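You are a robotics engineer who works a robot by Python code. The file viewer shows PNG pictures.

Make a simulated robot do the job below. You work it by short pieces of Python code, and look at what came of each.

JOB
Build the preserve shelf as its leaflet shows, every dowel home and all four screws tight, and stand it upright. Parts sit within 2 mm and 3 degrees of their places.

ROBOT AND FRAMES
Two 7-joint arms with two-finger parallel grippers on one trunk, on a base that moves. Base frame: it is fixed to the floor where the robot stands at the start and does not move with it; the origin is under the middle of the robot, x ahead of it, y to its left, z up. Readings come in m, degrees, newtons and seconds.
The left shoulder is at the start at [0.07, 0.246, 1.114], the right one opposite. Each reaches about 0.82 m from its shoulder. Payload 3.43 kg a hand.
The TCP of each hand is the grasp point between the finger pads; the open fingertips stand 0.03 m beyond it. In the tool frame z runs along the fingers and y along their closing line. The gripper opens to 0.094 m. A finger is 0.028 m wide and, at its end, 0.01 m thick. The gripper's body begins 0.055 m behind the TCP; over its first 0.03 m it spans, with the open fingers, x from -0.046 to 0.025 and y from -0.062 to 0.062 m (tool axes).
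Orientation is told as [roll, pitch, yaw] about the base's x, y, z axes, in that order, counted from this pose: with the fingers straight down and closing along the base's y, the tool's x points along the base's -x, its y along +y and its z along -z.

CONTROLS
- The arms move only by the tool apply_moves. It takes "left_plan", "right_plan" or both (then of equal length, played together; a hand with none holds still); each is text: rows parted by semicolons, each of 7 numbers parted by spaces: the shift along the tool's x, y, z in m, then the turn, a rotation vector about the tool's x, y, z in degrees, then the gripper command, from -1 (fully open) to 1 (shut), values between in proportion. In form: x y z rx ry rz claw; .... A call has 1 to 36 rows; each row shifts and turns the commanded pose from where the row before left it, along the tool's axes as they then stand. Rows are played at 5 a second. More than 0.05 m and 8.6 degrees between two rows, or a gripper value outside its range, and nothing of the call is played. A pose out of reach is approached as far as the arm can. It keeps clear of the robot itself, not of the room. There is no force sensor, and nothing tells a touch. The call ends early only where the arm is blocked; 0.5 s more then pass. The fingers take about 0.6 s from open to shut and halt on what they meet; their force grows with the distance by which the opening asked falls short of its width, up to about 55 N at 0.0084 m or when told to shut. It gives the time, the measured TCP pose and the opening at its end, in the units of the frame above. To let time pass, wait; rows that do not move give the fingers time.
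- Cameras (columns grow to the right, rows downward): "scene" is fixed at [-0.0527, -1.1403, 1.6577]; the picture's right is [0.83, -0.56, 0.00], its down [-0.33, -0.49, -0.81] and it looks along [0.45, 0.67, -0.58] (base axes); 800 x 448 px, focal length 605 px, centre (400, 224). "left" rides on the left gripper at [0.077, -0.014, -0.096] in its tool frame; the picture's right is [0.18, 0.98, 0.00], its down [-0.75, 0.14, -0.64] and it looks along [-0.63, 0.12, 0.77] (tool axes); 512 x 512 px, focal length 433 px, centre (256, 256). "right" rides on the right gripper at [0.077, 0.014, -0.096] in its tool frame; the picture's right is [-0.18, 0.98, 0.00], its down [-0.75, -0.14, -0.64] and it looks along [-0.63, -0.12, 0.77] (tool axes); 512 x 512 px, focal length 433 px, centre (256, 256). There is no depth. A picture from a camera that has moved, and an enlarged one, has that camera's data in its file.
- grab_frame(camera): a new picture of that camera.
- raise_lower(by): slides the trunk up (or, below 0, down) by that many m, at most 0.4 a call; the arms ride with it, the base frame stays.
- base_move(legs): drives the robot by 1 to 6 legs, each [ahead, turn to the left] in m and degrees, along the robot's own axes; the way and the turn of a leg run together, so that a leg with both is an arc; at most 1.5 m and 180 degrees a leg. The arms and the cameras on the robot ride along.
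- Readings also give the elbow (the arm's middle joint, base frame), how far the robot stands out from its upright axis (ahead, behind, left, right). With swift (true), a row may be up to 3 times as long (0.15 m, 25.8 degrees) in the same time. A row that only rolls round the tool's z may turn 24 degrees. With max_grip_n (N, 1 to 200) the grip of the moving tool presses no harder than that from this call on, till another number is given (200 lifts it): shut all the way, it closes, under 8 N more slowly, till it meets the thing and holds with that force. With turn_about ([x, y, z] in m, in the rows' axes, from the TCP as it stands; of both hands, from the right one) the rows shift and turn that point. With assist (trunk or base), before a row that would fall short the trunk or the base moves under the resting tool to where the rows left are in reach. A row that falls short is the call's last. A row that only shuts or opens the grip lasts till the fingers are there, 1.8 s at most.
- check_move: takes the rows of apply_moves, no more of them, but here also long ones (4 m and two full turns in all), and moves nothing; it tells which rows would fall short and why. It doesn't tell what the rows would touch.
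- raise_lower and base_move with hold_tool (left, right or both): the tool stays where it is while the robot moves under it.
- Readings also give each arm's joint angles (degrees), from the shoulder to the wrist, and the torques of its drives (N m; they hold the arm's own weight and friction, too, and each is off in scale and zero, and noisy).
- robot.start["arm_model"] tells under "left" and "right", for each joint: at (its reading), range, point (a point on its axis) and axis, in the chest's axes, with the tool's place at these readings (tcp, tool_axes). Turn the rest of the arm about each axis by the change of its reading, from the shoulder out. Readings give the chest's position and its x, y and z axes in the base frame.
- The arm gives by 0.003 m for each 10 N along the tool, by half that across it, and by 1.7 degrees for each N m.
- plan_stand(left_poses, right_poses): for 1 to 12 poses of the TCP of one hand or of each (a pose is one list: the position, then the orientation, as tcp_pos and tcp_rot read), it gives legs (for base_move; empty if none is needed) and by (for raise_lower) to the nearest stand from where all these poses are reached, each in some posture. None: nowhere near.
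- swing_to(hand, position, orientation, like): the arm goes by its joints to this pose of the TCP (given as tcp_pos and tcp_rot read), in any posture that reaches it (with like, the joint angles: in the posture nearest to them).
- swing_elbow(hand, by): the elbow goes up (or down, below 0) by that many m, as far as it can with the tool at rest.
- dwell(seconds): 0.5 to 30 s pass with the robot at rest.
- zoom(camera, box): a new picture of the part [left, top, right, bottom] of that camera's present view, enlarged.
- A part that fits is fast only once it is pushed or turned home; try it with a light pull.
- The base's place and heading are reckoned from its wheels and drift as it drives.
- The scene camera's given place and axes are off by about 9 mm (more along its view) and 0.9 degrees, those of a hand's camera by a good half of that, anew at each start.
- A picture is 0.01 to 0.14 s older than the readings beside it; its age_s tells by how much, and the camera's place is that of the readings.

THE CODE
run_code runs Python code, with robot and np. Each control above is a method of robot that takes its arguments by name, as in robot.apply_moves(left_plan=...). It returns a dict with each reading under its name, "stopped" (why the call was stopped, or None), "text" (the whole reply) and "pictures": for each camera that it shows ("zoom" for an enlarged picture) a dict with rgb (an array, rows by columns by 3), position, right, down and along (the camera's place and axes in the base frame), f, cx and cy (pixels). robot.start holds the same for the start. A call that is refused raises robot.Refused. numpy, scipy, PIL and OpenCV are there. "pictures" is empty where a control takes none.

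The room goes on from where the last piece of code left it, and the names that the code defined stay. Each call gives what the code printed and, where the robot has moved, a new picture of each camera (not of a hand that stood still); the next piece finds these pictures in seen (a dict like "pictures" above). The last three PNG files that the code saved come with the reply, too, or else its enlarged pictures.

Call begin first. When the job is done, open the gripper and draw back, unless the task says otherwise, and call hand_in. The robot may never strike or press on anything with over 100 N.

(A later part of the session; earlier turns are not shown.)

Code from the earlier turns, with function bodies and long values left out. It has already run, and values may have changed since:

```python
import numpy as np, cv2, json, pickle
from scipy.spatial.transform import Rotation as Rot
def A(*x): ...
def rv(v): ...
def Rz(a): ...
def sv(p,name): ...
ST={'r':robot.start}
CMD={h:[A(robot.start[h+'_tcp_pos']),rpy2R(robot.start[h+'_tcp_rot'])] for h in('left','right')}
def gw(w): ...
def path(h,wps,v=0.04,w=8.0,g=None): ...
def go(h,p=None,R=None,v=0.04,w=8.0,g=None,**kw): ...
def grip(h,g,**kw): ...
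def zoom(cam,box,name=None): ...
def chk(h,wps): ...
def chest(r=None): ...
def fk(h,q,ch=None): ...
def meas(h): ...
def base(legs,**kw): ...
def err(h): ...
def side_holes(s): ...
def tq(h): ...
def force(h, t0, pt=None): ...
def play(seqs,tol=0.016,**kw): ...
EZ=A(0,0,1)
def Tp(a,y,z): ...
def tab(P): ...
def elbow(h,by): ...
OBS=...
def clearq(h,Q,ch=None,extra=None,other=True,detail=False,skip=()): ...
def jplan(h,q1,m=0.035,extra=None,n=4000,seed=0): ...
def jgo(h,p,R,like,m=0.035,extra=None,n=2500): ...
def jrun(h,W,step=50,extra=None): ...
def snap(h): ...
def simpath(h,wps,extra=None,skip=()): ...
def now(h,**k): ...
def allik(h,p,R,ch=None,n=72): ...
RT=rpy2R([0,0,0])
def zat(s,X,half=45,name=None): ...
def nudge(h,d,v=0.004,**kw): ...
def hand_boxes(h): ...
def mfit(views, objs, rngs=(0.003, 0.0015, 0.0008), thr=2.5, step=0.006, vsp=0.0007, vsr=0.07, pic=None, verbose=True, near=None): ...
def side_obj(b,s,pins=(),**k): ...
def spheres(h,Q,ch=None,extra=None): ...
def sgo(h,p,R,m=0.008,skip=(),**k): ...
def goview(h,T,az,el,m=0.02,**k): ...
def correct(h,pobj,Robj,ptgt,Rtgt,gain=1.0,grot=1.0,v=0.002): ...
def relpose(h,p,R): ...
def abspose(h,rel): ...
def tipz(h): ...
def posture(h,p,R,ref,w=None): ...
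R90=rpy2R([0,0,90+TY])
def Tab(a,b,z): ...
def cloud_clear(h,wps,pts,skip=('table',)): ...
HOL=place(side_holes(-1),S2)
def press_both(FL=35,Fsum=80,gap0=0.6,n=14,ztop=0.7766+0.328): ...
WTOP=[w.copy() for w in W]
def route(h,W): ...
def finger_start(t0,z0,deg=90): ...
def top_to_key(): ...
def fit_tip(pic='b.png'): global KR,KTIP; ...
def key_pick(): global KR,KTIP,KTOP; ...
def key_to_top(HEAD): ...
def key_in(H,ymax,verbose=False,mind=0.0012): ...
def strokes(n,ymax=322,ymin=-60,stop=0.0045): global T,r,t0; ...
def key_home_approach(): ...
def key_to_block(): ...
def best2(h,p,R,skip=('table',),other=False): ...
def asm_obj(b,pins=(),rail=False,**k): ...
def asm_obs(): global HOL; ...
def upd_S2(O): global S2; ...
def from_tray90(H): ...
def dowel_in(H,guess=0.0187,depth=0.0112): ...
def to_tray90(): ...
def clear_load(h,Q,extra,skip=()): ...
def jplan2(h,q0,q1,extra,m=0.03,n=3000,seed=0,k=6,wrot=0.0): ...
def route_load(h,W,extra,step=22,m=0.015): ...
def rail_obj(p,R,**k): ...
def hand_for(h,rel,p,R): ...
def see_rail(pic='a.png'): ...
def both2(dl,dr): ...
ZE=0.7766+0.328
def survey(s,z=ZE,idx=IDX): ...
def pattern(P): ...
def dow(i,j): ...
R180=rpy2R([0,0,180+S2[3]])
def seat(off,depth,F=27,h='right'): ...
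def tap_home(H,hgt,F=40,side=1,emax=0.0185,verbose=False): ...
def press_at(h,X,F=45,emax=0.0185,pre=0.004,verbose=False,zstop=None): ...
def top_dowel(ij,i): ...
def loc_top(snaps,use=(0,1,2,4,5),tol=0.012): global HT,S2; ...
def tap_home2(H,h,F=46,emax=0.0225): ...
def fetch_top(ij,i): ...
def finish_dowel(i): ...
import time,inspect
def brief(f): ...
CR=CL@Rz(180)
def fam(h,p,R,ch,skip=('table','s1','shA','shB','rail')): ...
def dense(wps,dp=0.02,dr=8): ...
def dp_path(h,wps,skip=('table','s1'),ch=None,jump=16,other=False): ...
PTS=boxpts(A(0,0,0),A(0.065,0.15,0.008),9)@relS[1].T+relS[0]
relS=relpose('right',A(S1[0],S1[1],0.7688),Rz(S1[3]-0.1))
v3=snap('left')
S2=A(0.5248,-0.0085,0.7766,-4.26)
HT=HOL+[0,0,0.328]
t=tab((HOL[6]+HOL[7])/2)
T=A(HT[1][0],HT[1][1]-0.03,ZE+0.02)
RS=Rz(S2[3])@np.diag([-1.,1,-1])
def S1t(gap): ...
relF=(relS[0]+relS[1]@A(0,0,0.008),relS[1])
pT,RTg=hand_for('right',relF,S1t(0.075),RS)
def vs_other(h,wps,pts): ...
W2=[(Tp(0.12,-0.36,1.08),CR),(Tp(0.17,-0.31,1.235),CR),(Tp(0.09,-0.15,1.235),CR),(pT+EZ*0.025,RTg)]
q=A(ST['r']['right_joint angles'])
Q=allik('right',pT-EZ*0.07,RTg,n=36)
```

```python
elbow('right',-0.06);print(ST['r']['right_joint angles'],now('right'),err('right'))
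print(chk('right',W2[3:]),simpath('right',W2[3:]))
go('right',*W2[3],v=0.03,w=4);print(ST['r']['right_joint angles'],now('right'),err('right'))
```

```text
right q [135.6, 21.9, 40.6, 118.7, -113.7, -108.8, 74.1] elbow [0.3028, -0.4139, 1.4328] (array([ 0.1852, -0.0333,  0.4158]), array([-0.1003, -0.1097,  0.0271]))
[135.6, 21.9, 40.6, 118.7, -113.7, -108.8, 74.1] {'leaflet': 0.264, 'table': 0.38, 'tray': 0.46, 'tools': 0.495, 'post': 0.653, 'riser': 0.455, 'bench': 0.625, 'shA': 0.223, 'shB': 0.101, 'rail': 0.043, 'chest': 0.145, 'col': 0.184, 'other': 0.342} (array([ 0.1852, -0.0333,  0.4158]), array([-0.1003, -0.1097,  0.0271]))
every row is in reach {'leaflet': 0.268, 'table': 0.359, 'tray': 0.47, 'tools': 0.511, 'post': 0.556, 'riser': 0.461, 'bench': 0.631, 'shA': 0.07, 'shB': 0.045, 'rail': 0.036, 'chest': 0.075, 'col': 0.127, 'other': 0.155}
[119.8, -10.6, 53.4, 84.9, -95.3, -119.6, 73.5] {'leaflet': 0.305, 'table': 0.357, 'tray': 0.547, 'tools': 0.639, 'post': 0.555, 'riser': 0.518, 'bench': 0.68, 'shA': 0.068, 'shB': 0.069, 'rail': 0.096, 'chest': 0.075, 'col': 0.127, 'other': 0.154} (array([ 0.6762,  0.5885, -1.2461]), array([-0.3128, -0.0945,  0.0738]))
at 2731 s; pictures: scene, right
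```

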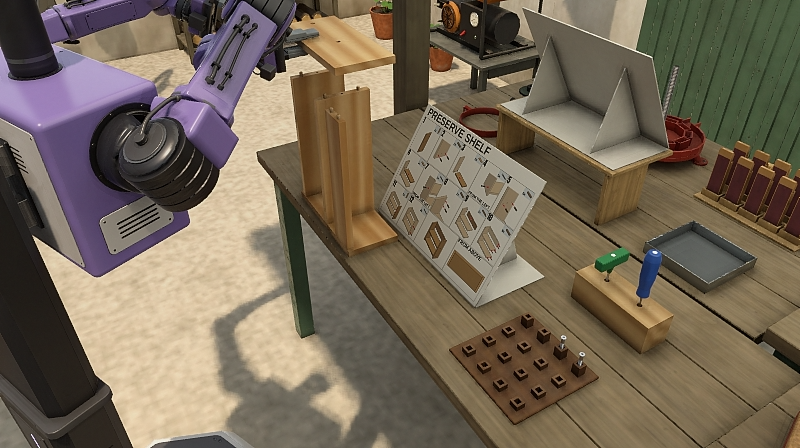

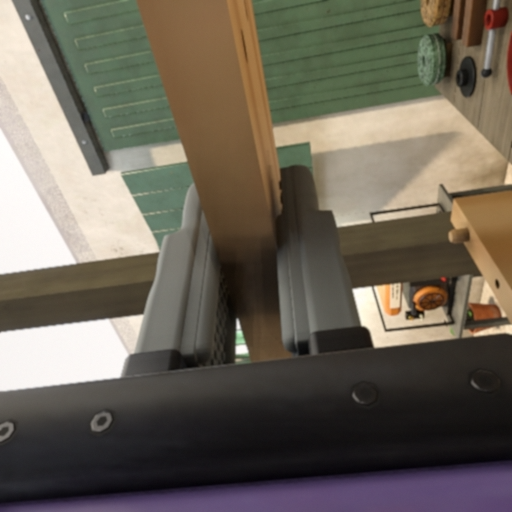

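```python
elbow('right',-0.04)
pT,RTg=hand_for('right',relF,S1t(0.03),RS)
print(chk('right',[(pT,RTg)]),simpath('right',[(pT,RTg)]))
go('right',pT,RTg,v=0.012);print(ST['r']['right_joint angles'],now('right'),err('right'))
t=tab(S1t(0))
OBS['s1']=(A(t[0]-0.072,t[1]-0.153,1.10),A(t[0]+0.072,t[1]+0.153,1.156))
v1=snap('left')
pS,RSm=abspose('right',relF)
print(pS,Rot.from_matrix(RSm@RS.T).as_rotvec(degrees=True))
```

```text
right q [109.4, -4.4, 63.5, 84.9, -103.7, -129.7, 71.4] elbow [0.3153, -0.2632, 1.3348] (array([-0.1117,  0.1179, -0.9179]), array([-0.2929, -0.1364,  0.1083]))
every row is in reach {'leaflet': 0.27, 'table': 0.289, 'tray': 0.501, 'tools': 0.573, 'post': 0.556, 'riser': 0.519, 'bench': 0.66, 'shA': 0.044, 'shB': 0.033, 'rail': 0.062, 'chest': 0.085, 'col': 0.148, 'other': 0.154}
[103.6, -7.8, 57.9, 82.0, -105.0, -129.3, 77.7] {'leaflet': 0.272, 'table': 0.29, 'tray': 0.504, 'tools': 0.577, 'post': 0.557, 'riser': 0.521, 'bench': 0.661, 'shA': 0.045, 'shB': 0.034, 'rail': 0.064, 'chest': 0.085, 'col': 0.147, 'other': 0.158} (array([-1.6638,  0.397 , -0.2107]), array([0.018 , 0.2369, 0.1134]))
[ 0.5232 -0.008   1.1342] [0.018  0.2369 0.1134]
at 2734 s; pictures: scene, right
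```

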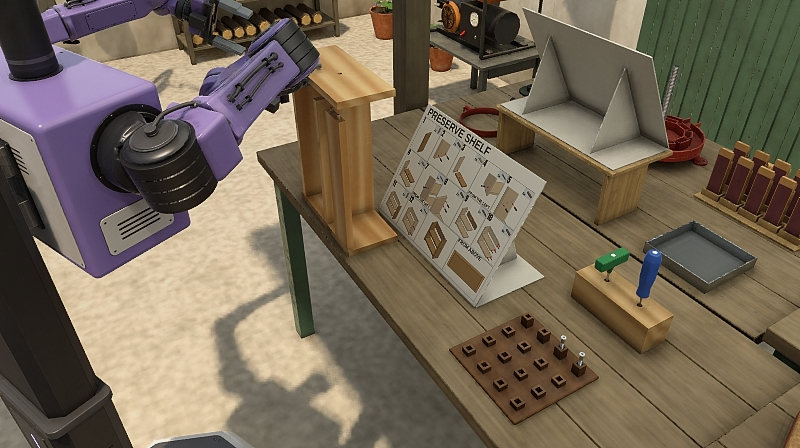

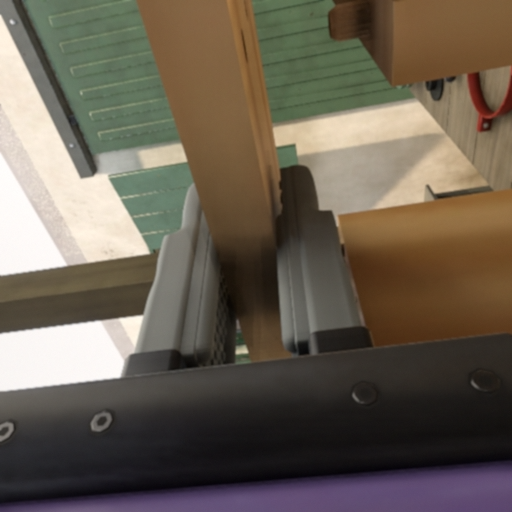

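```python
T=A(HT[1][0],HT[1][1]-0.03,ZE+0.02)
goview('left',T,110,-22,m=0.03,dist=(0.27,0.34),uvv=(110,200),spread=10)
v2=snap('left');print(ST['r']['left_joint angles'])
sv(np.concatenate([v1['rgb'],v2['rgb']],1),'a.png')
```

```text
view (110, -21, 0.29) tcp [0.464 0.212 1.071] clear 0.04
[46.8, 44.4, 123.9, 68.9, 9.2, -56.7, -170.1]
at 2736 s; pictures: scene, left, a.png
```

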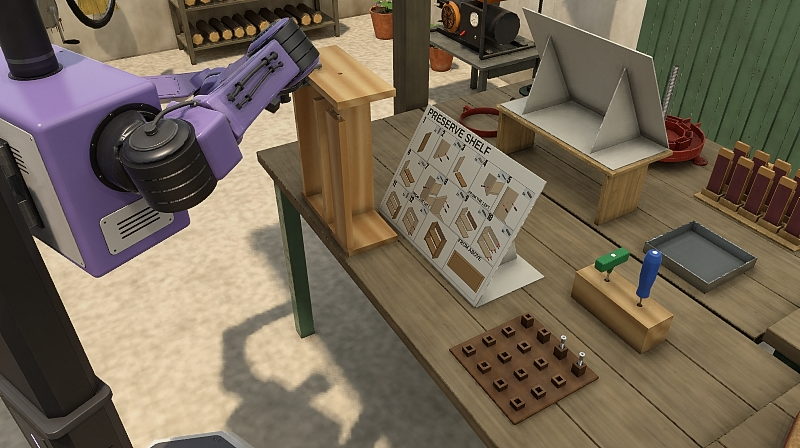

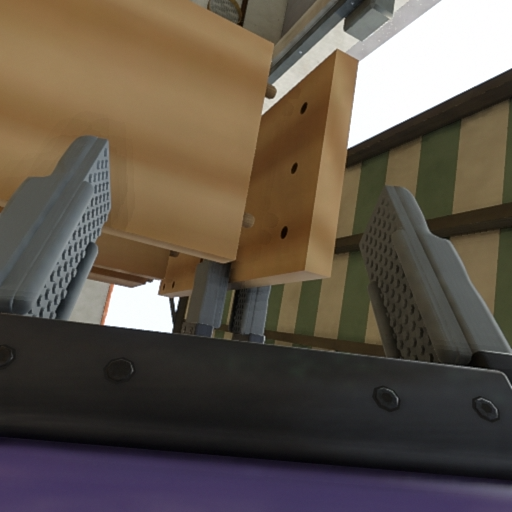

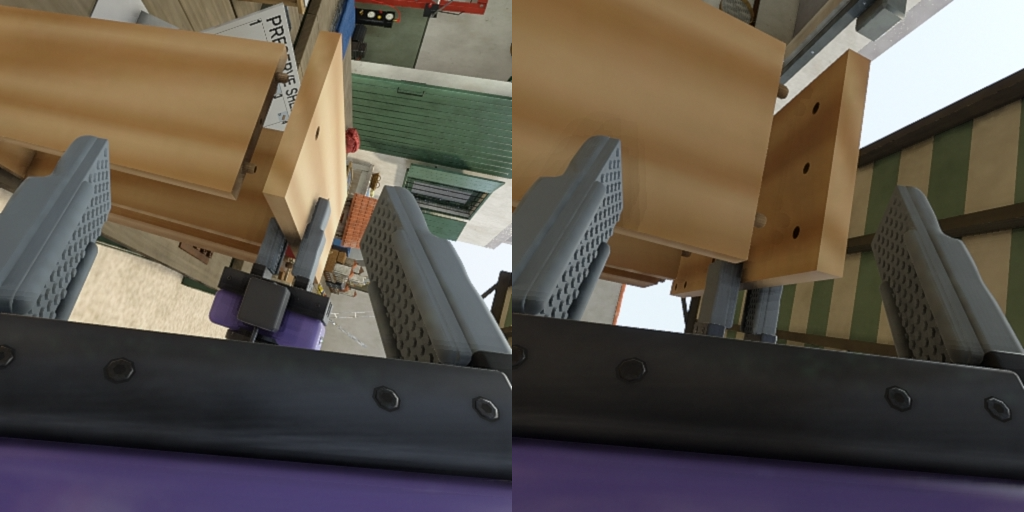

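```python
vr=snap('right')
T=A(S2[0]-0.02,S2[1],ZE+0.03)
goview('left',T,100,45,m=0.03,dist=(0.33,0.42),uvv=(130,210),spread=8)
v3=snap('left');print(ST['r']['left_joint angles'])
def S1obj(p,R,**k):
    o=side_obj(A(*p,0),1,**k);o.R=R.copy();return o
def asm_top(**k):
    o=asm_obj(S2,rail=True,**k);Hh=side_holes(-1)
    o.pins=[(Hh[i]+[0,0,0.337],EZ,0.009) for i in (0,2,3,5,6,7)]
    return o
def fitS1(views,rngs=(0.004,0.002,0.001),pic='f.png',sp=0.003,sr=1.0,verbose=True):
    pS,RSm=abspose('right',relF)
    O=mfit(views,[asm_top(sp=0.002,sr=[0.1,0.1,0.4]),S1obj(pS,RSm,sp=sp,sr=sr),hand_boxes('right')],rngs=rngs,pic=pic,verbose=verbose)
    (pa,Ra),(ps,Rs)=O[:2]
    d=Ra.T@(ps-pa)-[0,0,0.328];rot=Rot.from_matrix(Ra.T@Rs@np.diag([-1.,1,-1])).as_rotvec(degrees=True)
    Hs=(side_holes(1)@Rs.T+ps-pa)@Ra-side_holes(-1)*[1,1,1]-[0,0,0.328]
    Hs=(side_holes(1)[[2,1,0,5,4,3,6,7]]@Rs.T+ps-pa)@Ra-side_holes(-1)-[0,0,0.328]
    print('rel',(d*1000).round(2),'rot',rot.round(2));print((Hs[[0,2,3,5,6,7]]*1000).round(2).tolist())
    return O,d,rot
O,d,rot=fitS1([[v1],[v2],[v3]])
```

```text
Traceback (most recent call last):
  File "code285", line 3, in <module>
    goview('left',T,100,45,m=0.03,dist=(0.33,0.42),uvv=(130,210),spread=8)
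    ~~~~~~^^^^^^^^^^^^^^^^^^^^^^^^^^^^^^^^^^^^^^^^^^^^^^^^^^^^^^^^^^^^^^^^
RuntimeError: no view
at 2736 s; pictures: none, as the robot has not moved
```

```python
sgo('left',v1['cp'],v1['cR'])
try:
    goview('left',T,110,45,m=0.03,dist=(0.33,0.42),uvv=(130,210),spread=10)
except RuntimeError as e:
    print(e);goview('left',T,125,50,m=0.02,dist=(0.33,0.44),uvv=(130,230),spread=14)
v3=snap('left');print(ST['r']['left_joint angles'])
def S1obj(p,R,**k):
    o=side_obj(A(*p,0),1,**k);o.R=R.copy();return o
def asm_top(**k):
    o=asm_obj(S2,rail=True,**k);Hh=side_holes(-1)
    o.pins=[(Hh[i]+[0,0,0.337],EZ,0.009) for i in (0,2,3,5,6,7)]
    return o
def fitS1(views,rngs=(0.004,0.002,0.001),pic='f.png',sp=0.003,sr=1.0,verbose=True):
    pS,RSm=abspose('right',relF)
    O=mfit(views,[asm_top(sp=0.002,sr=[0.1,0.1,0.4]),S1obj(pS,RSm,sp=sp,sr=sr),hand_boxes('right')],rngs=rngs,pic=pic,verbose=verbose)
    (pa,Ra),(ps,Rs)=O[:2]
    d=Ra.T@(ps-pa)-[0,0,0.328];rot=Rot.from_matrix(Ra.T@Rs@np.diag([-1.,1,-1])).as_rotvec(degrees=True)
    Hs=(side_holes(1)[[2,1,0,5,4,3,6,7]]@Rs.T+ps-pa)@Ra-side_holes(-1)-[0,0,0.328]
    print('rel',(d*1000).round(2),'rot',rot.round(2));print((Hs[[0,2,3,5,6,7]]*1000).round(2).tolist())
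    return O,d,rot
O,d,rot=fitS1([[v1],[v2],[v3]])
```

```text
view (110, 46, 0.34) tcp [0.426 0.118 1.28 ] clear 0.058
[97.4, 52.6, 103.1, 98.0, -52.8, -65.1, -124.5]
 fit: [(0, 0, 0, 277, 88), (0, 0, 1, 132, 90), (1, 0, 0, 115, 82), (1, 0, 1, 166, 74), (2, 0, 0, 57, 80), (2, 0, 1, 124, 95)]
  obj 0 d [ 0.31  1.44 -0.61  0.06  0.03 -0.02] sd [0.51 0.52 0.44 0.06 0.05 0.05]
  obj 1 d [ 0.1   1.17 -0.3  -0.09 -0.58 -0.27] sd [0.42 0.42 0.42 0.05 0.06 0.05]
rel [-1.    0.08 30.3 ] rot [-0.17 -0.37 -0.15]
[[-0.68, 0.18, 29.68], [-0.68, -0.03, 30.2], [-1.05, 0.18, 30.09], [-1.05, -0.02, 30.61], [-1.24, 0.23, 30.19], [-1.34, 0.23, 30.3]]
at 2741 s; pictures: scene, left, f.png
```

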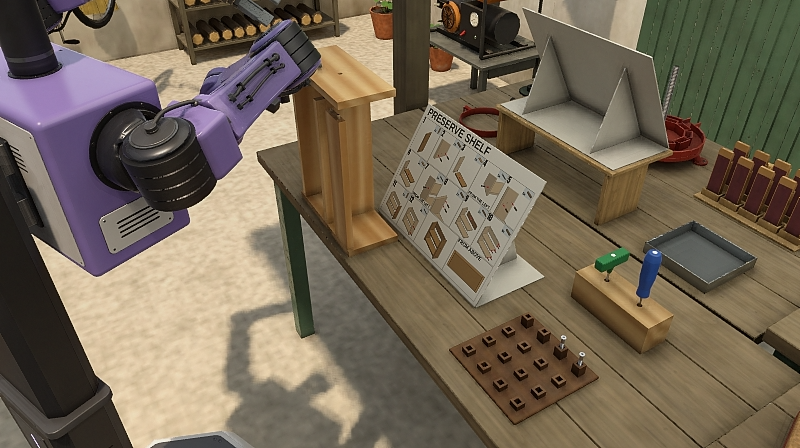

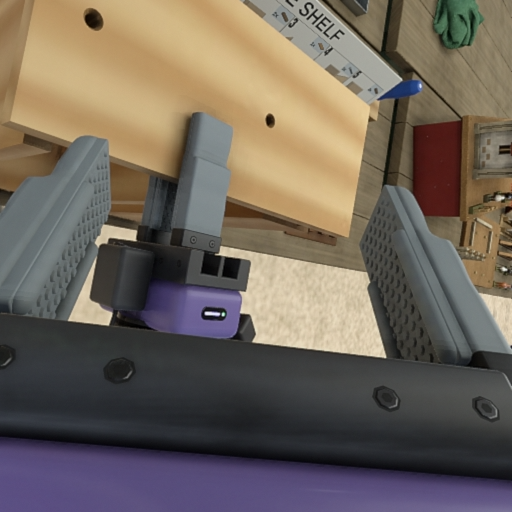

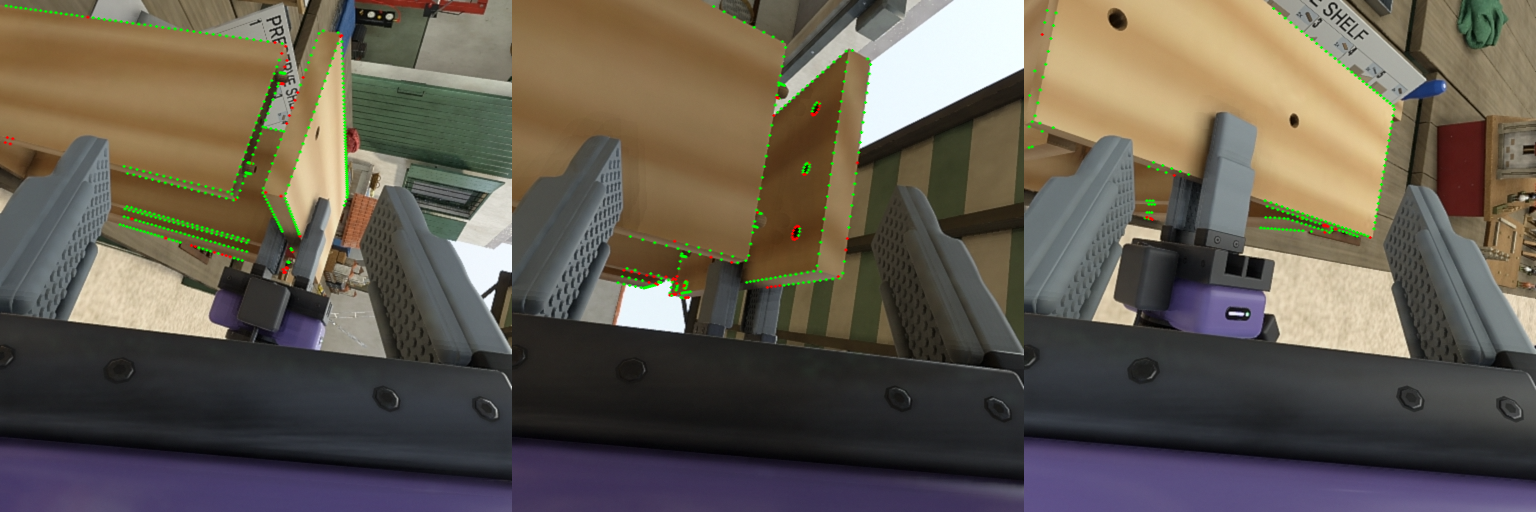

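```python
def setrel(d,rot):
    global relF
    Ra=Rz(S2[3])
    relF=relpose('right',S1t(0)+Ra@d,Ra@rv(rot)@np.diag([-1.,1,-1]))
def servo(gap,n=4,gain=0.7,tol=0.00025,off=(0,0),v=0.002):
    for k in range(n):
        pS,RSm=abspose('right',relF)
        tg=S1t(gap)+Rz(S2[3])@A(off[0],off[1],0)
        e=tg-pS;er=Rot.from_matrix(RS@RSm.T).as_rotvec(degrees=True)
        if np.abs(e[:2]).max()<tol and abs(e[2])<0.0005 and np.abs(er).max()<0.08: break
        correct('right',pS,RSm,tg,RS,gain=gain,grot=gain,v=v)
    pS,RSm=abspose('right',relF)
    print('servo',k,((pS-tg)*1000).round(2),Rot.from_matrix(RSm@RS.T).as_rotvec(degrees=True).round(2))
setrel(d,rot)
servo(0.0135,n=1,gain=1.0,v=0.005)
servo(0.0135)
v3=snap('left')
sgo('left',v1['cp'],v1['cR']);v1=snap('left')
sgo('left',v2['cp'],v2['cR']);v2=snap('left')
O,d,rot=fitS1([[v1],[v2],[v3]],rngs=(0.002,0.001,0.0007))
```

```text
servo 0 [-0.8   0.17 -0.48] [ 0.04 -0.18 -0.15]
servo 3 [-0.49 -0.12  0.41] [-0.23  0.14  0.27]
 fit: [(0, 0, 0, 210, 92), (0, 0, 1, 147, 95), (1, 0, 0, 104, 75), (1, 0, 1, 120, 79), (2, 0, 0, 44, 90), (2, 0, 1, 119, 93)]
  obj 0 d [-0.04  0.85 -0.75  0.01  0.08 -0.02] sd [0.52 0.55 0.45 0.07 0.05 0.05]
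  obj 1 d [ 0.74  0.98 -1.33  0.06  0.37 -0.01] sd [0.42 0.42 0.43 0.05 0.06 0.05]
rel [-0.41  0.2  12.97] rot [-0.3   0.45  0.31]
[[-1.08, -0.02, 12.64], [-1.08, 0.41, 12.01], [-0.31, -0.02, 13.38], [-0.32, 0.42, 12.75], [0.09, -0.11, 13.9], [0.29, -0.11, 14.09]]
at 2748 s; pictures: scene, right, left, f.png
```

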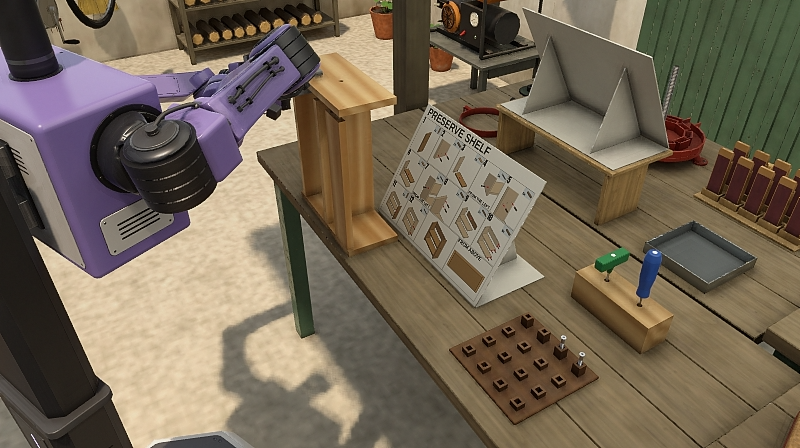

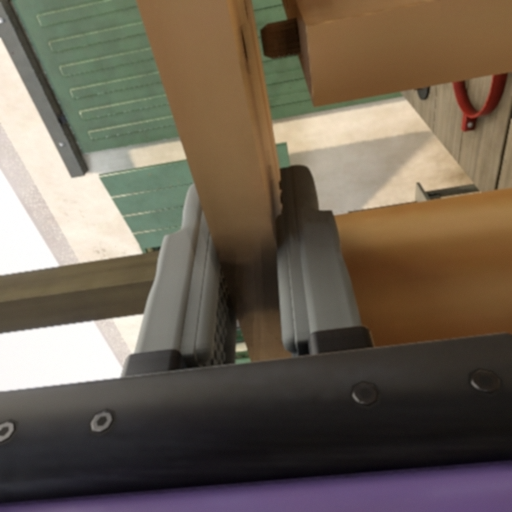

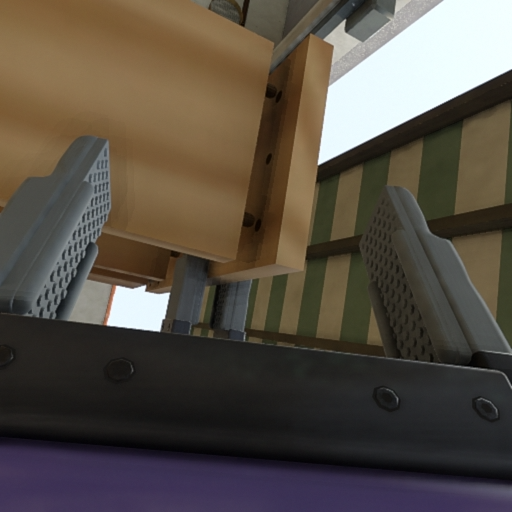

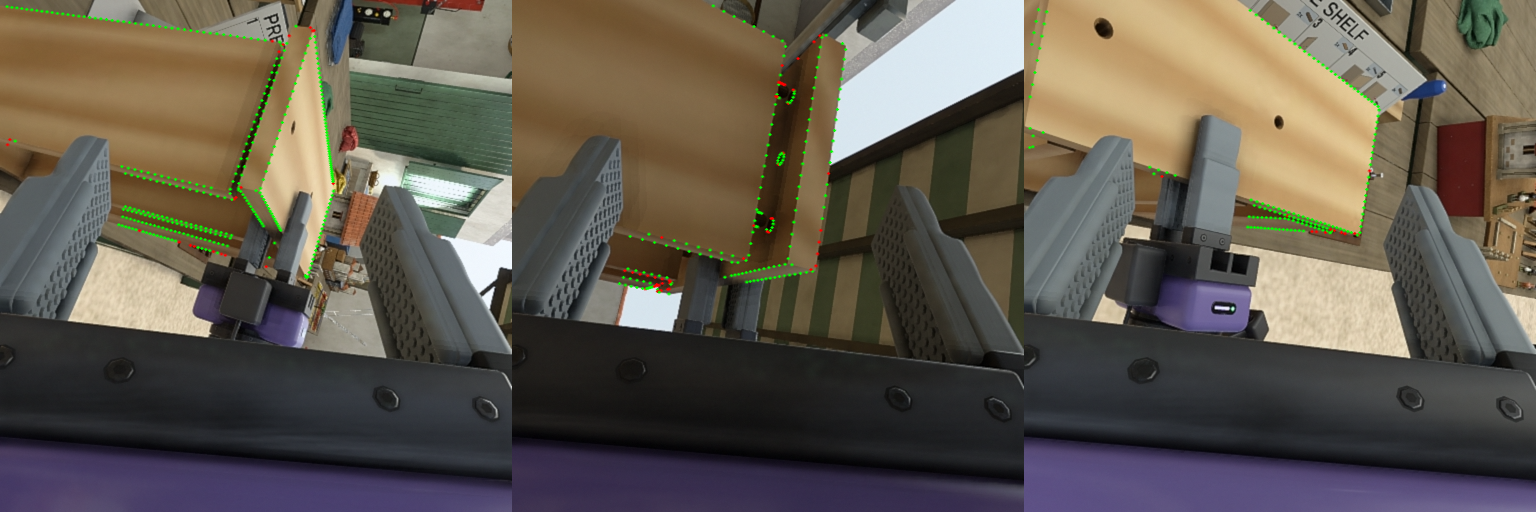

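```python
setrel(d+A(0,-0.0001,0),rot+A(0,-0.1,0))
def offs():
    pS,RSm=abspose('right',relF);Ra=Rz(S2[3])
    Hs=(side_holes(1)[[2,1,0,5,4,3,6,7]]@RSm.T+pS-S1t(0))@Ra-side_holes(-1)
    return (Hs[[0,2,3,5,6,7]]*1000).round(1)
for k in range(8):
    servo(0.0112,n=1,gain=0.5)
    o_=offs();print(o_.tolist())
    if np.abs(o_[:,:2]).max()<=0.45 and np.ptp(o_[:,2])<1.0 and o_[:,2].max()<12.2: break
```

```text
servo 0 [-0.49  0.95 -0.41] [ 0.05  0.16 -0.21]
[[-0.1, 1.1, 11.0], [-0.1, 0.8, 10.8], [-0.6, 1.1, 10.9], [-0.6, 0.8, 10.7], [-0.9, 1.1, 10.9], [-1.0, 1.1, 10.9]]
servo 0 [-0.32  0.33 -0.42] [-0.05  0.05 -0.06]
[[-0.2, 0.3, 10.7], [-0.2, 0.3, 10.6], [-0.4, 0.3, 10.8], [-0.4, 0.3, 10.8], [-0.4, 0.4, 10.9], [-0.5, 0.4, 10.9]]
servo 0 [ 0.01  0.15 -0.39] [-0.04  0.05 -0.11]
[[0.2, 0.2, 10.7], [0.2, 0.1, 10.7], [-0.0, 0.2, 10.9], [-0.0, 0.1, 10.8], [-0.2, 0.3, 10.9], [-0.2, 0.3, 11.0]]
at 2749 s; pictures: scene
```

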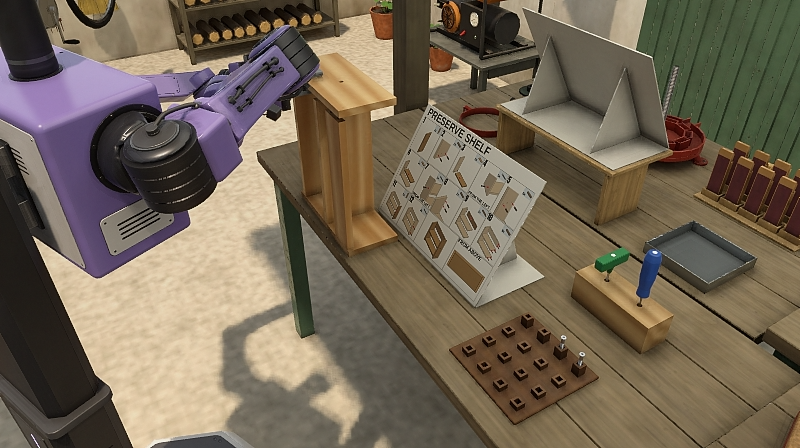

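```python
t0=tq('right')
for k in range(7):
    nudge('right',[0,0,-0.001],v=0.001)
    o_=offs();f=force('right',t0)
    print(k,f[0],f[1],o_.tolist())
    if f[0][2]>12: break
s=snap('left');zat(s,HT[1],75,'z1.png')
zoom('right',[200,0,320,120],'z2.png');
```

```text
0 [0.6 1.1 0.4] [-0.01  0.12 -0.14] [[0.4, -0.7, 10.2], [0.4, -0.9, 10.1], [0.2, -0.7, 10.2], [0.2, -0.9, 10.2], [0.0, -0.7, 10.3], [-0.1, -0.7, 10.3]]
1 [-0.1  0.2  0.2] [ 0.01  0.02 -0.09] [[0.2, -0.8, 9.8], [0.2, -0.9, 9.8], [0.0, -0.8, 10.0], [0.0, -0.9, 9.9], [-0.1, -0.8, 10.0], [-0.1, -0.8, 10.1]]
2 [-1.2 -2.5  1.9] [0.07 0.26 0.14] [[1.3, -0.0, 9.0], [1.3, -0.2, 9.0], [1.0, -0.0, 9.1], [1.0, -0.2, 9.1], [0.9, -0.0, 9.1], [0.8, -0.0, 9.1]]
3 [0.7 1.  0.3] [ 0.02  0.14 -0.15] [[0.5, -0.1, 7.9], [0.5, -0.1, 7.8], [0.4, -0.1, 8.0], [0.4, -0.1, 7.9], [0.3, -0.1, 8.1], [0.3, -0.1, 8.1]]
4 [ 0.4  2.1 -0.7] [-0.01 -0.08 -0.34] [[0.4, 0.0, 7.2], [0.4, -0.0, 7.2], [0.3, 0.0, 7.3], [0.3, -0.0, 7.3], [0.3, 0.0, 7.3], [0.3, 0.0, 7.4]]
5 [ 0.2 -1.6  1.9] [0.02 0.37 1.15] [[0.2, -0.0, 5.4], [0.2, -0.2, 5.6], [-0.2, -0.0, 5.4], [-0.2, -0.2, 5.6], [-0.4, 0.0, 5.4], [-0.5, 0.0, 5.4]]
6 [-2.   1.   3.7] [-0.03  0.08 -0.32] [[0.1, 0.2, 5.4], [0.1, -0.1, 5.7], [-0.3, 0.2, 5.4], [-0.3, -0.1, 5.7], [-0.6, 0.2, 5.4], [-0.7, 0.2, 5.4]]
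at 2754 s; pictures: scene, right, z1.png, z2.png
```

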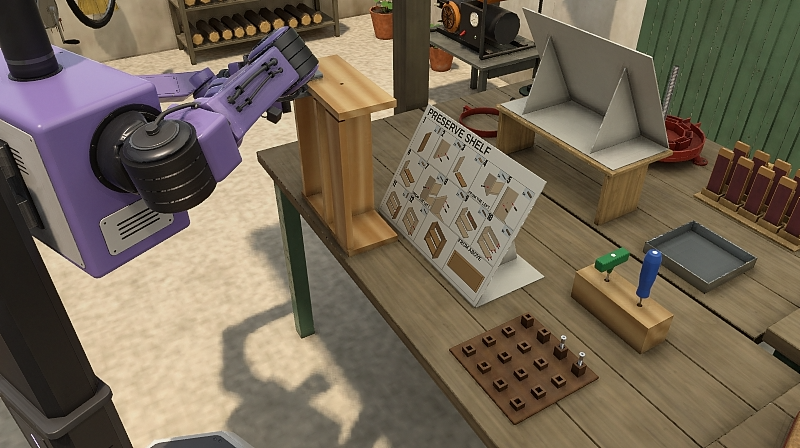

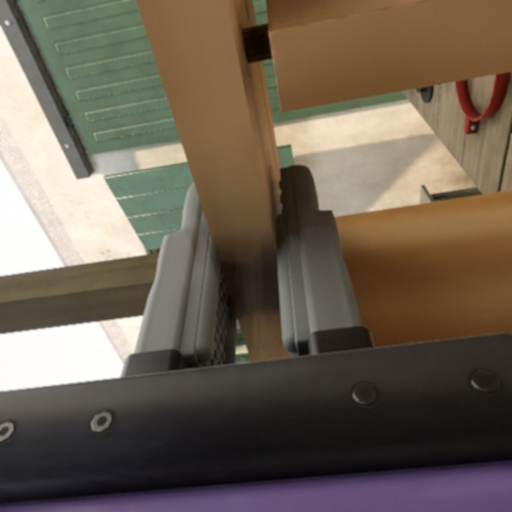

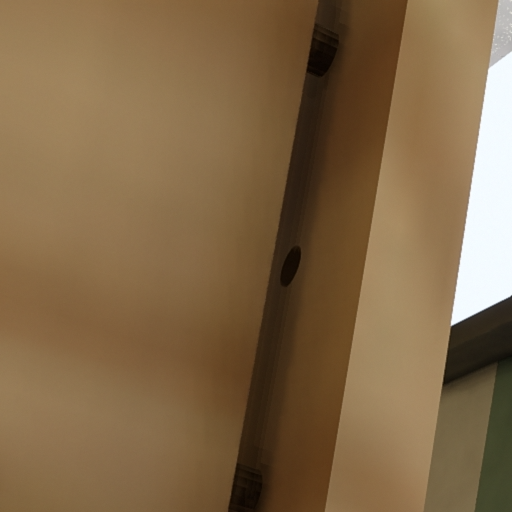

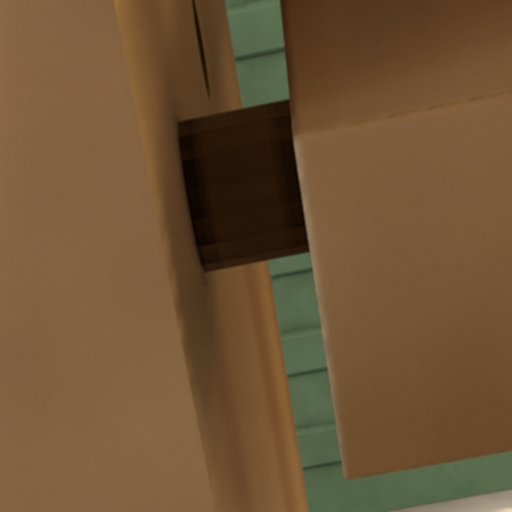

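```python
for k in range(4):
    nudge('right',[0,0,-0.001],v=0.001)
    o_=offs();f=force('right',t0)
    print(k,f[0],f[1],o_.tolist())
    if f[0][2]>13: break
pm,Rm=meas('right')
go('right',pm,Rm,v=0.002)
grip('right',gw(0.026));grip('right',gw(0.05))
go('right',pm-Rm[:,2]*0.07,Rm,v=0.015)
print(ST['r']['right_joint angles'],now('right'))
s=snap('left');zat(s,HT[1],75,'z1.png');
```

```text
0 [0.8 1.1 5.2] [-0.01  0.15  0.89] [[-0.2, 0.5, 5.3], [-0.2, 0.3, 5.8], [-0.4, 0.5, 5.5], [-0.4, 0.3, 6.0], [-0.5, 0.5, 5.4], [-0.6, 0.5, 5.5]]
1 [-2.   5.5  5.5] [-0.   -0.29 -1.49] [[-0.2, 0.4, 5.3], [-0.2, 0.3, 5.8], [-0.5, 0.4, 5.4], [-0.5, 0.3, 6.0], [-0.6, 0.4, 5.4], [-0.6, 0.4, 5.4]]
2 [0.5 0.6 9. ] [-0.06  0.34  1.04] [[0.6, -0.6, 5.1], [0.6, -0.8, 5.8], [0.3, -0.6, 5.3], [0.3, -0.8, 6.0], [0.1, -0.6, 5.3], [0.0, -0.6, 5.3]]
3 [-1.   5.9  9.8] [-0.08 -0.21 -1.49] [[0.5, -0.2, 5.5], [0.5, -0.4, 6.2], [0.3, -0.2, 5.8], [0.3, -0.4, 6.4], [0.2, -0.2, 5.7], [0.1, -0.2, 5.8]]
[99.2, -11.8, 60.0, 86.4, -91.8, -149.1, 94.5] {'leaflet': 0.308, 'table': 0.282, 'tray': 0.497, 'tools': 0.581, 'post': 0.61, 'riser': 0.589, 'bench': 0.665, 'shA': 0.063, 'shB': 0.045, 'rail': 0.099, 's1': 0.014, 'chest': 0.076, 'col': 0.144, 'other': 0.121}
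at 2759 s; pictures: scene, right, z1.png
```

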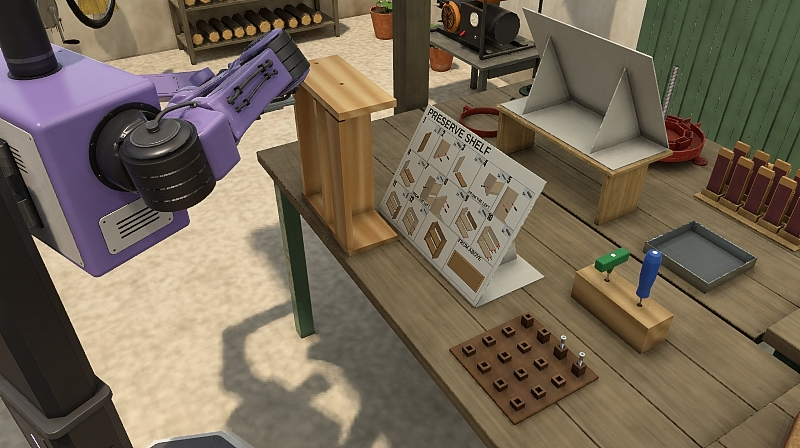

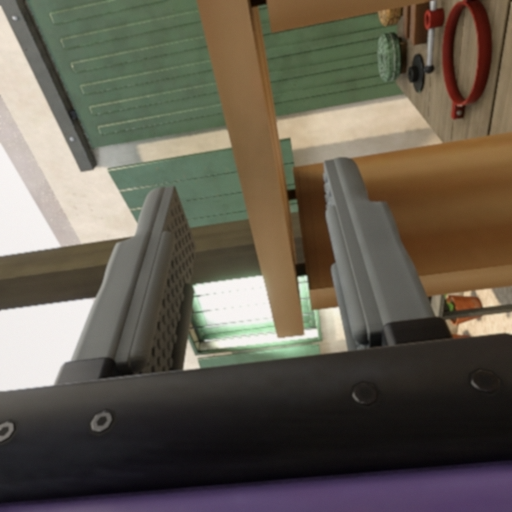

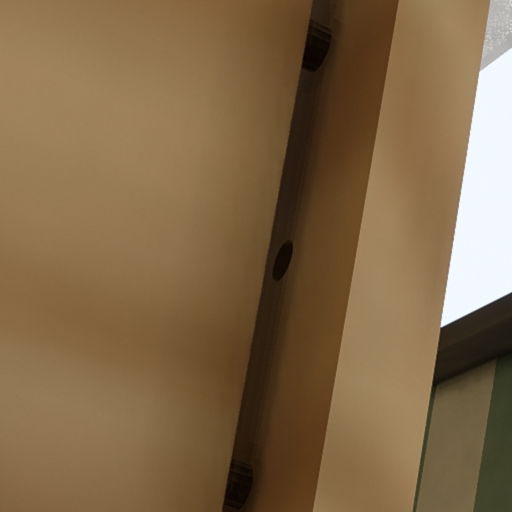

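```python
t=tab(S1t(0))
OBS['s1']=(A(t[0]-0.070,t[1]-0.152,1.10),A(t[0]+0.070,t[1]+0.152,1.127))
cN,CN=chest();hd=A(np.cos(np.radians(20.6)),np.sin(np.radians(20.6)),0)
chF=(cN+hd*0.22,CN)
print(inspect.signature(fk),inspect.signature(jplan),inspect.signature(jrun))
print(fk('left',A(135,5,60,90,-10,-95,65)))
RL=R90@Rz(180)
def loc(x,y,z): return A(S2[0],S2[1],0)+Rz(S2[3])@A(x,y,0)+A(0,0,z)
print('left press');fam('left',loc(0,0.10,1.155),RL,chF)
print('left RT');fam('left',loc(0,0.10,1.155),RT,chF)
print('right press');fam('right',loc(-0.038,-0.104,1.155),R90,chF)
print('right press R180');fam('right',loc(-0.038,-0.104,1.155),R180,chF)
print(fk('right',WTOP[0]),clearq('right',WTOP[0],detail=True))
```

```text
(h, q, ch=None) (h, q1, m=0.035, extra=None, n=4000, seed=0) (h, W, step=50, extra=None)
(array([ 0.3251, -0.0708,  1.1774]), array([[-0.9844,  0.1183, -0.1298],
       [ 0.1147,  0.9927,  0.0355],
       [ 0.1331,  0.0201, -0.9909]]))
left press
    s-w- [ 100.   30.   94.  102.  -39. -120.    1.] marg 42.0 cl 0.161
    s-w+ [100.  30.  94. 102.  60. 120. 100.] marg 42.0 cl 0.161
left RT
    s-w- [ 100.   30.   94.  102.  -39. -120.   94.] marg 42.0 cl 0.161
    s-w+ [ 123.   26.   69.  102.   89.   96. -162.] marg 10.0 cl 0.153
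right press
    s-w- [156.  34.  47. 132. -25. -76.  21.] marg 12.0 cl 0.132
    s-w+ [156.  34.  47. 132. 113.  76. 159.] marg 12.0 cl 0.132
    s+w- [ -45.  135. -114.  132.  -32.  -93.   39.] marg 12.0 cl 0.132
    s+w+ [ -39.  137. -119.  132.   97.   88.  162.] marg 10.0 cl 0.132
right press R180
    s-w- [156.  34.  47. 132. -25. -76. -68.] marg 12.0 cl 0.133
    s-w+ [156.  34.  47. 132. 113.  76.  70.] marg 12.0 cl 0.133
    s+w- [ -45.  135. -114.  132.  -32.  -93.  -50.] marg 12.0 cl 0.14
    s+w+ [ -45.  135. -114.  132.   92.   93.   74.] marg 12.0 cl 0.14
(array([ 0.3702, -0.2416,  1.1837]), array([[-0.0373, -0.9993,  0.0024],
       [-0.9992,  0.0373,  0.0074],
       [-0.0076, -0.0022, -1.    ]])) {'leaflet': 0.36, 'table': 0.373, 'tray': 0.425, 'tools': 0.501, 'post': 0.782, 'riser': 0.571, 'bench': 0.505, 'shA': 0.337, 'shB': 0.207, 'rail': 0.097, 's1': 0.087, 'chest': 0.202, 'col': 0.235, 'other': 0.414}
at 2759 s; pictures: none, as the robot has not moved
```

```python
sgo('left',v1['cp'],v1['cR'])
sgo('right',CMD['right'][0]+A(-0.0,-0.02,0.09),CMD['right'][1])
pR=loc(-0.038,-0.125,1.225)-hd*0.22
pL=loc(0,0.125,1.225)-hd*0.22
qR=posture('right',pR,R90,[156,34,47,132,-25,-76,21]);print(qR.round())
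jgo('right',pR,R90,qR,m=0.05)
qL=posture('left',pL,RL,[110,25,85,102,-30,-110,5]);print(qL.round())
jgo('left',pL,RL,qL,m=0.05)
for f_ in (0,0.11,0.22,0.25):
    ch=(cN+hd*f_,CN)
    print(f_,[round(float(clearq(h,A(ST['r'][h+'_joint angles']),ch=ch,other=False)[0]),3) for h in ('left','right')])
print(now('left'),now('right'))
```

```text
[166.  40.  48. 130. -12. -90.  21.]
goal [162.  42.  52. 130. -13. -92.  24.] 0.0 {'leaflet': 0.466, 'table': 0.434, 'tray': 0.501, 'tools': 0.608, 'post': 0.826, 'riser': 0.672, 'bench': 0.582, 'shA': 0.353, 'shB': 0.239, 'rail': 0.165, 's1': 0.158, 'chest': 0.123, 'col': 0.166, 'other': 0.404}
plan clear 0.043 want 0.039 tcp box [ 0.27 -0.21  1.21] [0.41 0.02 1.22]
right q [158.6, 43.5, 54.8, 129.6, -14.3, -94.7, 27.6]
[ 115.   31.   87.   97.  -27. -120.   -5.]
goal [ 115.   31.   87.   97.  -27. -120.   -5.] 0.0 {'leaflet': 0.408, 'table': 0.418, 'tray': 0.658, 'tools': 0.719, 'post': 0.627, 'riser': 0.626, 'bench': 0.98, 'shA': 0.135, 'shB': 0.121, 'rail': 0.144, 's1': 0.094, 'chest': 0.162, 'col': 0.207, 'other': 0.14}
plan clear 0.086 want 0.05 tcp box [0.33 0.04 1.18] [0.41 0.29 1.22]
left q [112.4, 31.1, 90.3, 97.3, -26.3, -123.2, -2.5]
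0 [0.092, 0.123]
0.11 [0.06, 0.073]
0.22 [0.06, 0.06]
0.25 [0.06, 0.06]
{'leaflet': 0.41, 'table': 0.419, 'tray': 0.659, 'tools': 0.721, 'post': 0.627, 'riser': 0.627, 'bench': 0.981, 'shA': 0.136, 'shB': 0.123, 'rail': 0.146, 's1': 0.096, 'chest': 0.163, 'col': 0.209, 'other': 0.141} {'leaflet': 0.468, 'table': 0.435, 'tray': 0.502, 'tools': 0.61, 'post': 0.827, 'riser': 0.673, 'bench': 0.57, 'shA': 0.354, 'shB': 0.24, 'rail': 0.167, 's1': 0.16, 'chest': 0.123, 'col': 0.166, 'other': 0.141}
at 2776 s; pictures: scene, right, left
```

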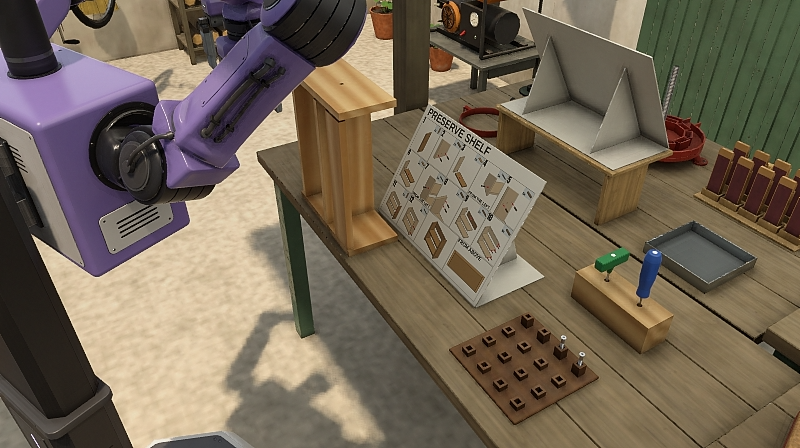

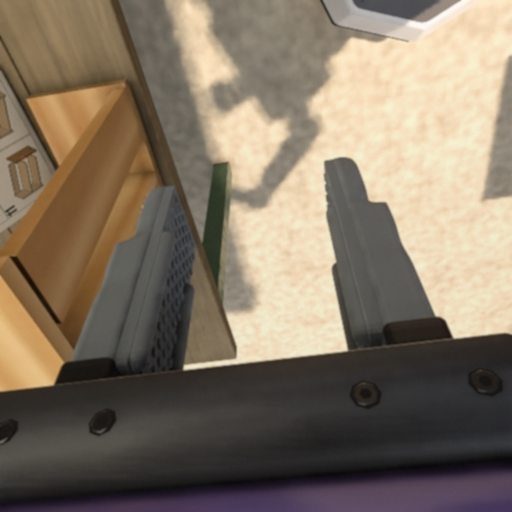

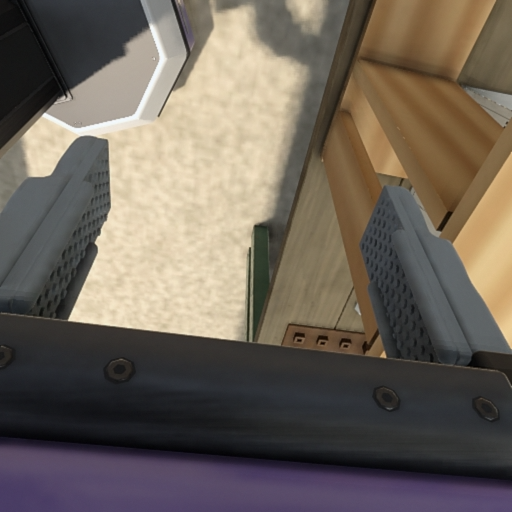

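```python
r=base([[0.22,0]]);print(r['stopped'],chest()[0])
print(meas('left')[0],meas('right')[0])
sl=snap('left');sr_=snap('right')
def full_obj(gap,**k):
    o=asm_obj(S2,rail=True,**k);o.boxes.append((A(0,0,0.328+gap+0.008),A(0.065,0.15,0.008)));return o
O=mfit([[sl],[sr_]],[full_obj(0.0055,sp=[0.006,0.006,0.001],sr=[0.1,0.1,1.0])],rngs=(0.008,0.004,0.002,0.001),pic='f.png')
print(O[0][0],Rot.from_matrix(O[0][1]).as_euler('xyz',degrees=True))
```

```text
base [0.1345, -0.1143, 20.6]
None [ 0.1349 -0.1166  1.2537]
[0.5402 0.1197 1.2249] [ 0.4841 -0.1276  1.225 ]
 fit: [(0, 0, 0, 133, 96), (1, 0, 0, 138, 86)]
  obj 0 d [ 4.26  1.46  0.3  -0.11  0.03 -0.07] sd [0.61 0.63 0.46 0.06 0.05 0.06]
[ 0.5291 -0.007   0.7769] [-0.1086  0.0249 -4.3267]
at 2778 s; pictures: scene, right, left, f.png
```

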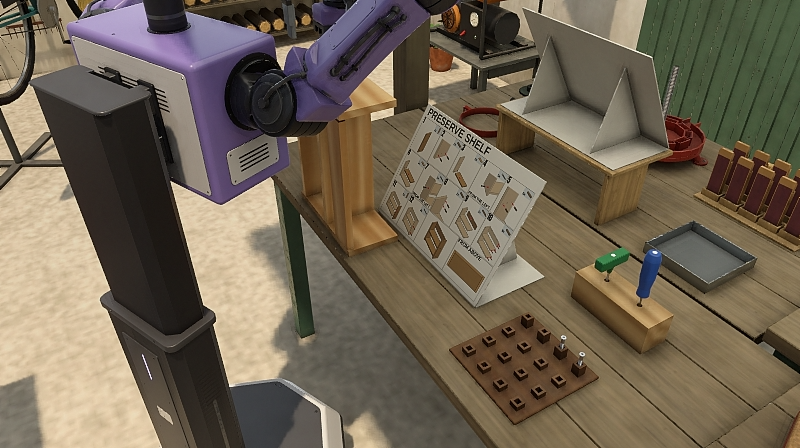

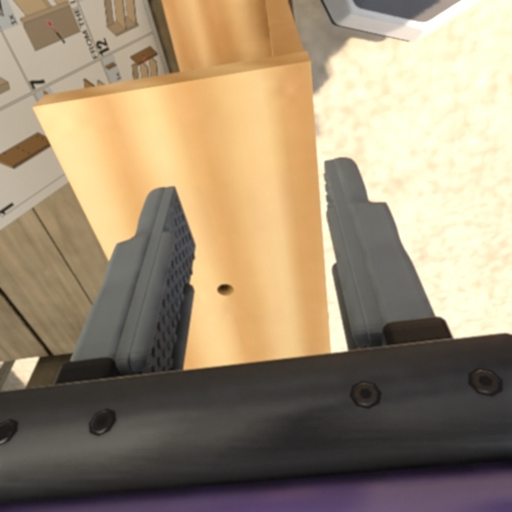

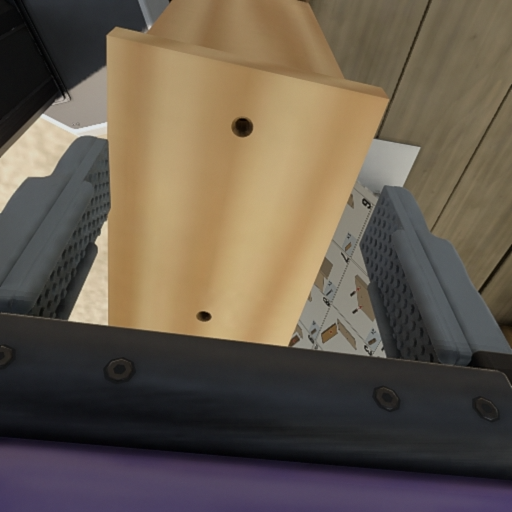

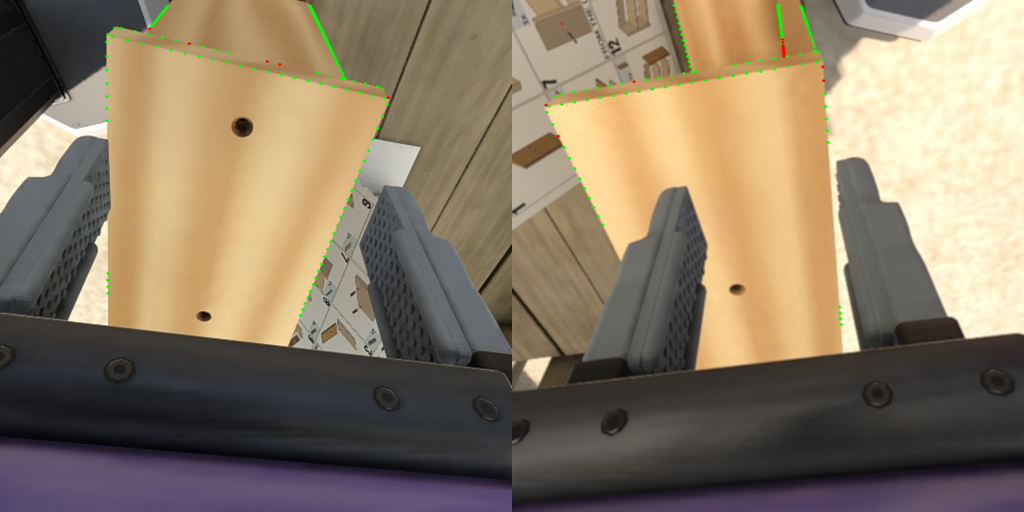

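```python
upd_S2(O[0]);HT=HOL+[0,0,0.328]
def obs_all(top=1.127):
    asm_obs()
    t=tab((HOL[6]+HOL[7])/2);OBS['rail']=(A(t[0]-0.011,t[1]-0.037,0.76),A(t[0]+0.011,t[1]+0.037,1.105))
    t=tab(S1t(0));OBS['s1']=(A(t[0]-0.070,t[1]-0.152,1.10),A(t[0]+0.070,t[1]+0.152,top))
obs_all()
grip('left',1);grip('right',1)
sgo('left',loc(0,0.10,1.175),RL);sgo('right',loc(-0.036,-0.104,1.175),R90)
go('left',loc(0,0.10,1.159),RL,v=0.004);go('right',loc(-0.036,-0.104,1.159),R90,v=0.004)
print(now('left'),ST['r']['left_joint angles'],ST['r']['right_joint angles'])
tL=tq('left');tR=tq('right')
ZT=ZE+0.016
def both3(dl,dr,xl=(0,0),xr=(0,0)):
    play({'left':path('left',[(CMD['left'][0]+A(xl[0],xl[1],-dl),None)],v=0.002),'right':path('right',[(CMD['right'][0]+A(xr[0],xr[1],-dr),None)],v=0.002)},tol=0.04)
    fl=force('left',tL)[0];fr=force('right',tR)[0]
    print('L',fl,err('left')[0].round(1),'gap %.1f'%((tipz('left')-ZT)*1000),' R',fr,err('right')[0].round(1),'gap %.1f'%((tipz('right')-ZT)*1000),'sum',(fl+fr).round())
    return fl,fr
for k in range(5): fl,fr=both3(0.002,0.002)
```

```text
S2 [ 0.5291 -0.007   0.7766 -4.3267]
{'leaflet': 0.238, 'table': 0.347, 'tray': 0.667, 'tools': 0.662, 'post': 0.416, 'riser': 0.419, 'bench': 1.02, 'shA': 0.022, 'shB': 0.095, 'rail': 0.161, 's1': -0.002, 'chest': 0.161, 'col': 0.212, 'other': 0.093} [104.7, 29.7, 89.3, 102.7, -38.2, -114.6, -2.0] [146.1, 40.5, 56.0, 132.4, -29.5, -84.3, 30.6]
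L [ 0.3 -0.6  0. ] [-1.1 -0.5  0.4] gap 7.3  R [ 0.8 -1.8  0.2] [-0.4  1.1 -0. ] gap 6.9 sum [ 1. -2.  0.]
L [ 1.6 -1.4  0.7] [-0.9 -0.5  0.4] gap 5.3  R [1.5 3.6 1.9] [-1.   1.4  1.2] gap 6.1 sum [3. 2. 3.]
L [ 0.9 -0.3  4.4] [-1.3  0.   1.9] gap 4.8  R [1.6 0.4 4.2] [-1.4  1.4  2.2] gap 5.1 sum [2. 0. 9.]
L [-1.   2.   9.5] [-1.3  0.   3.6] gap 4.5  R [2.5 0.7 9.3] [-1.   1.2  3.5] gap 4.4 sum [ 2.  3. 19.]
L [ 1.5  1.9 11.1] [-1.   0.   5.9] gap 4.8  R [ 2.  -0.4 12.7] [-1.7  1.1  4.9] gap 3.8 sum [ 4.  2. 24.]
at 2789 s; pictures: scene, right, left
```

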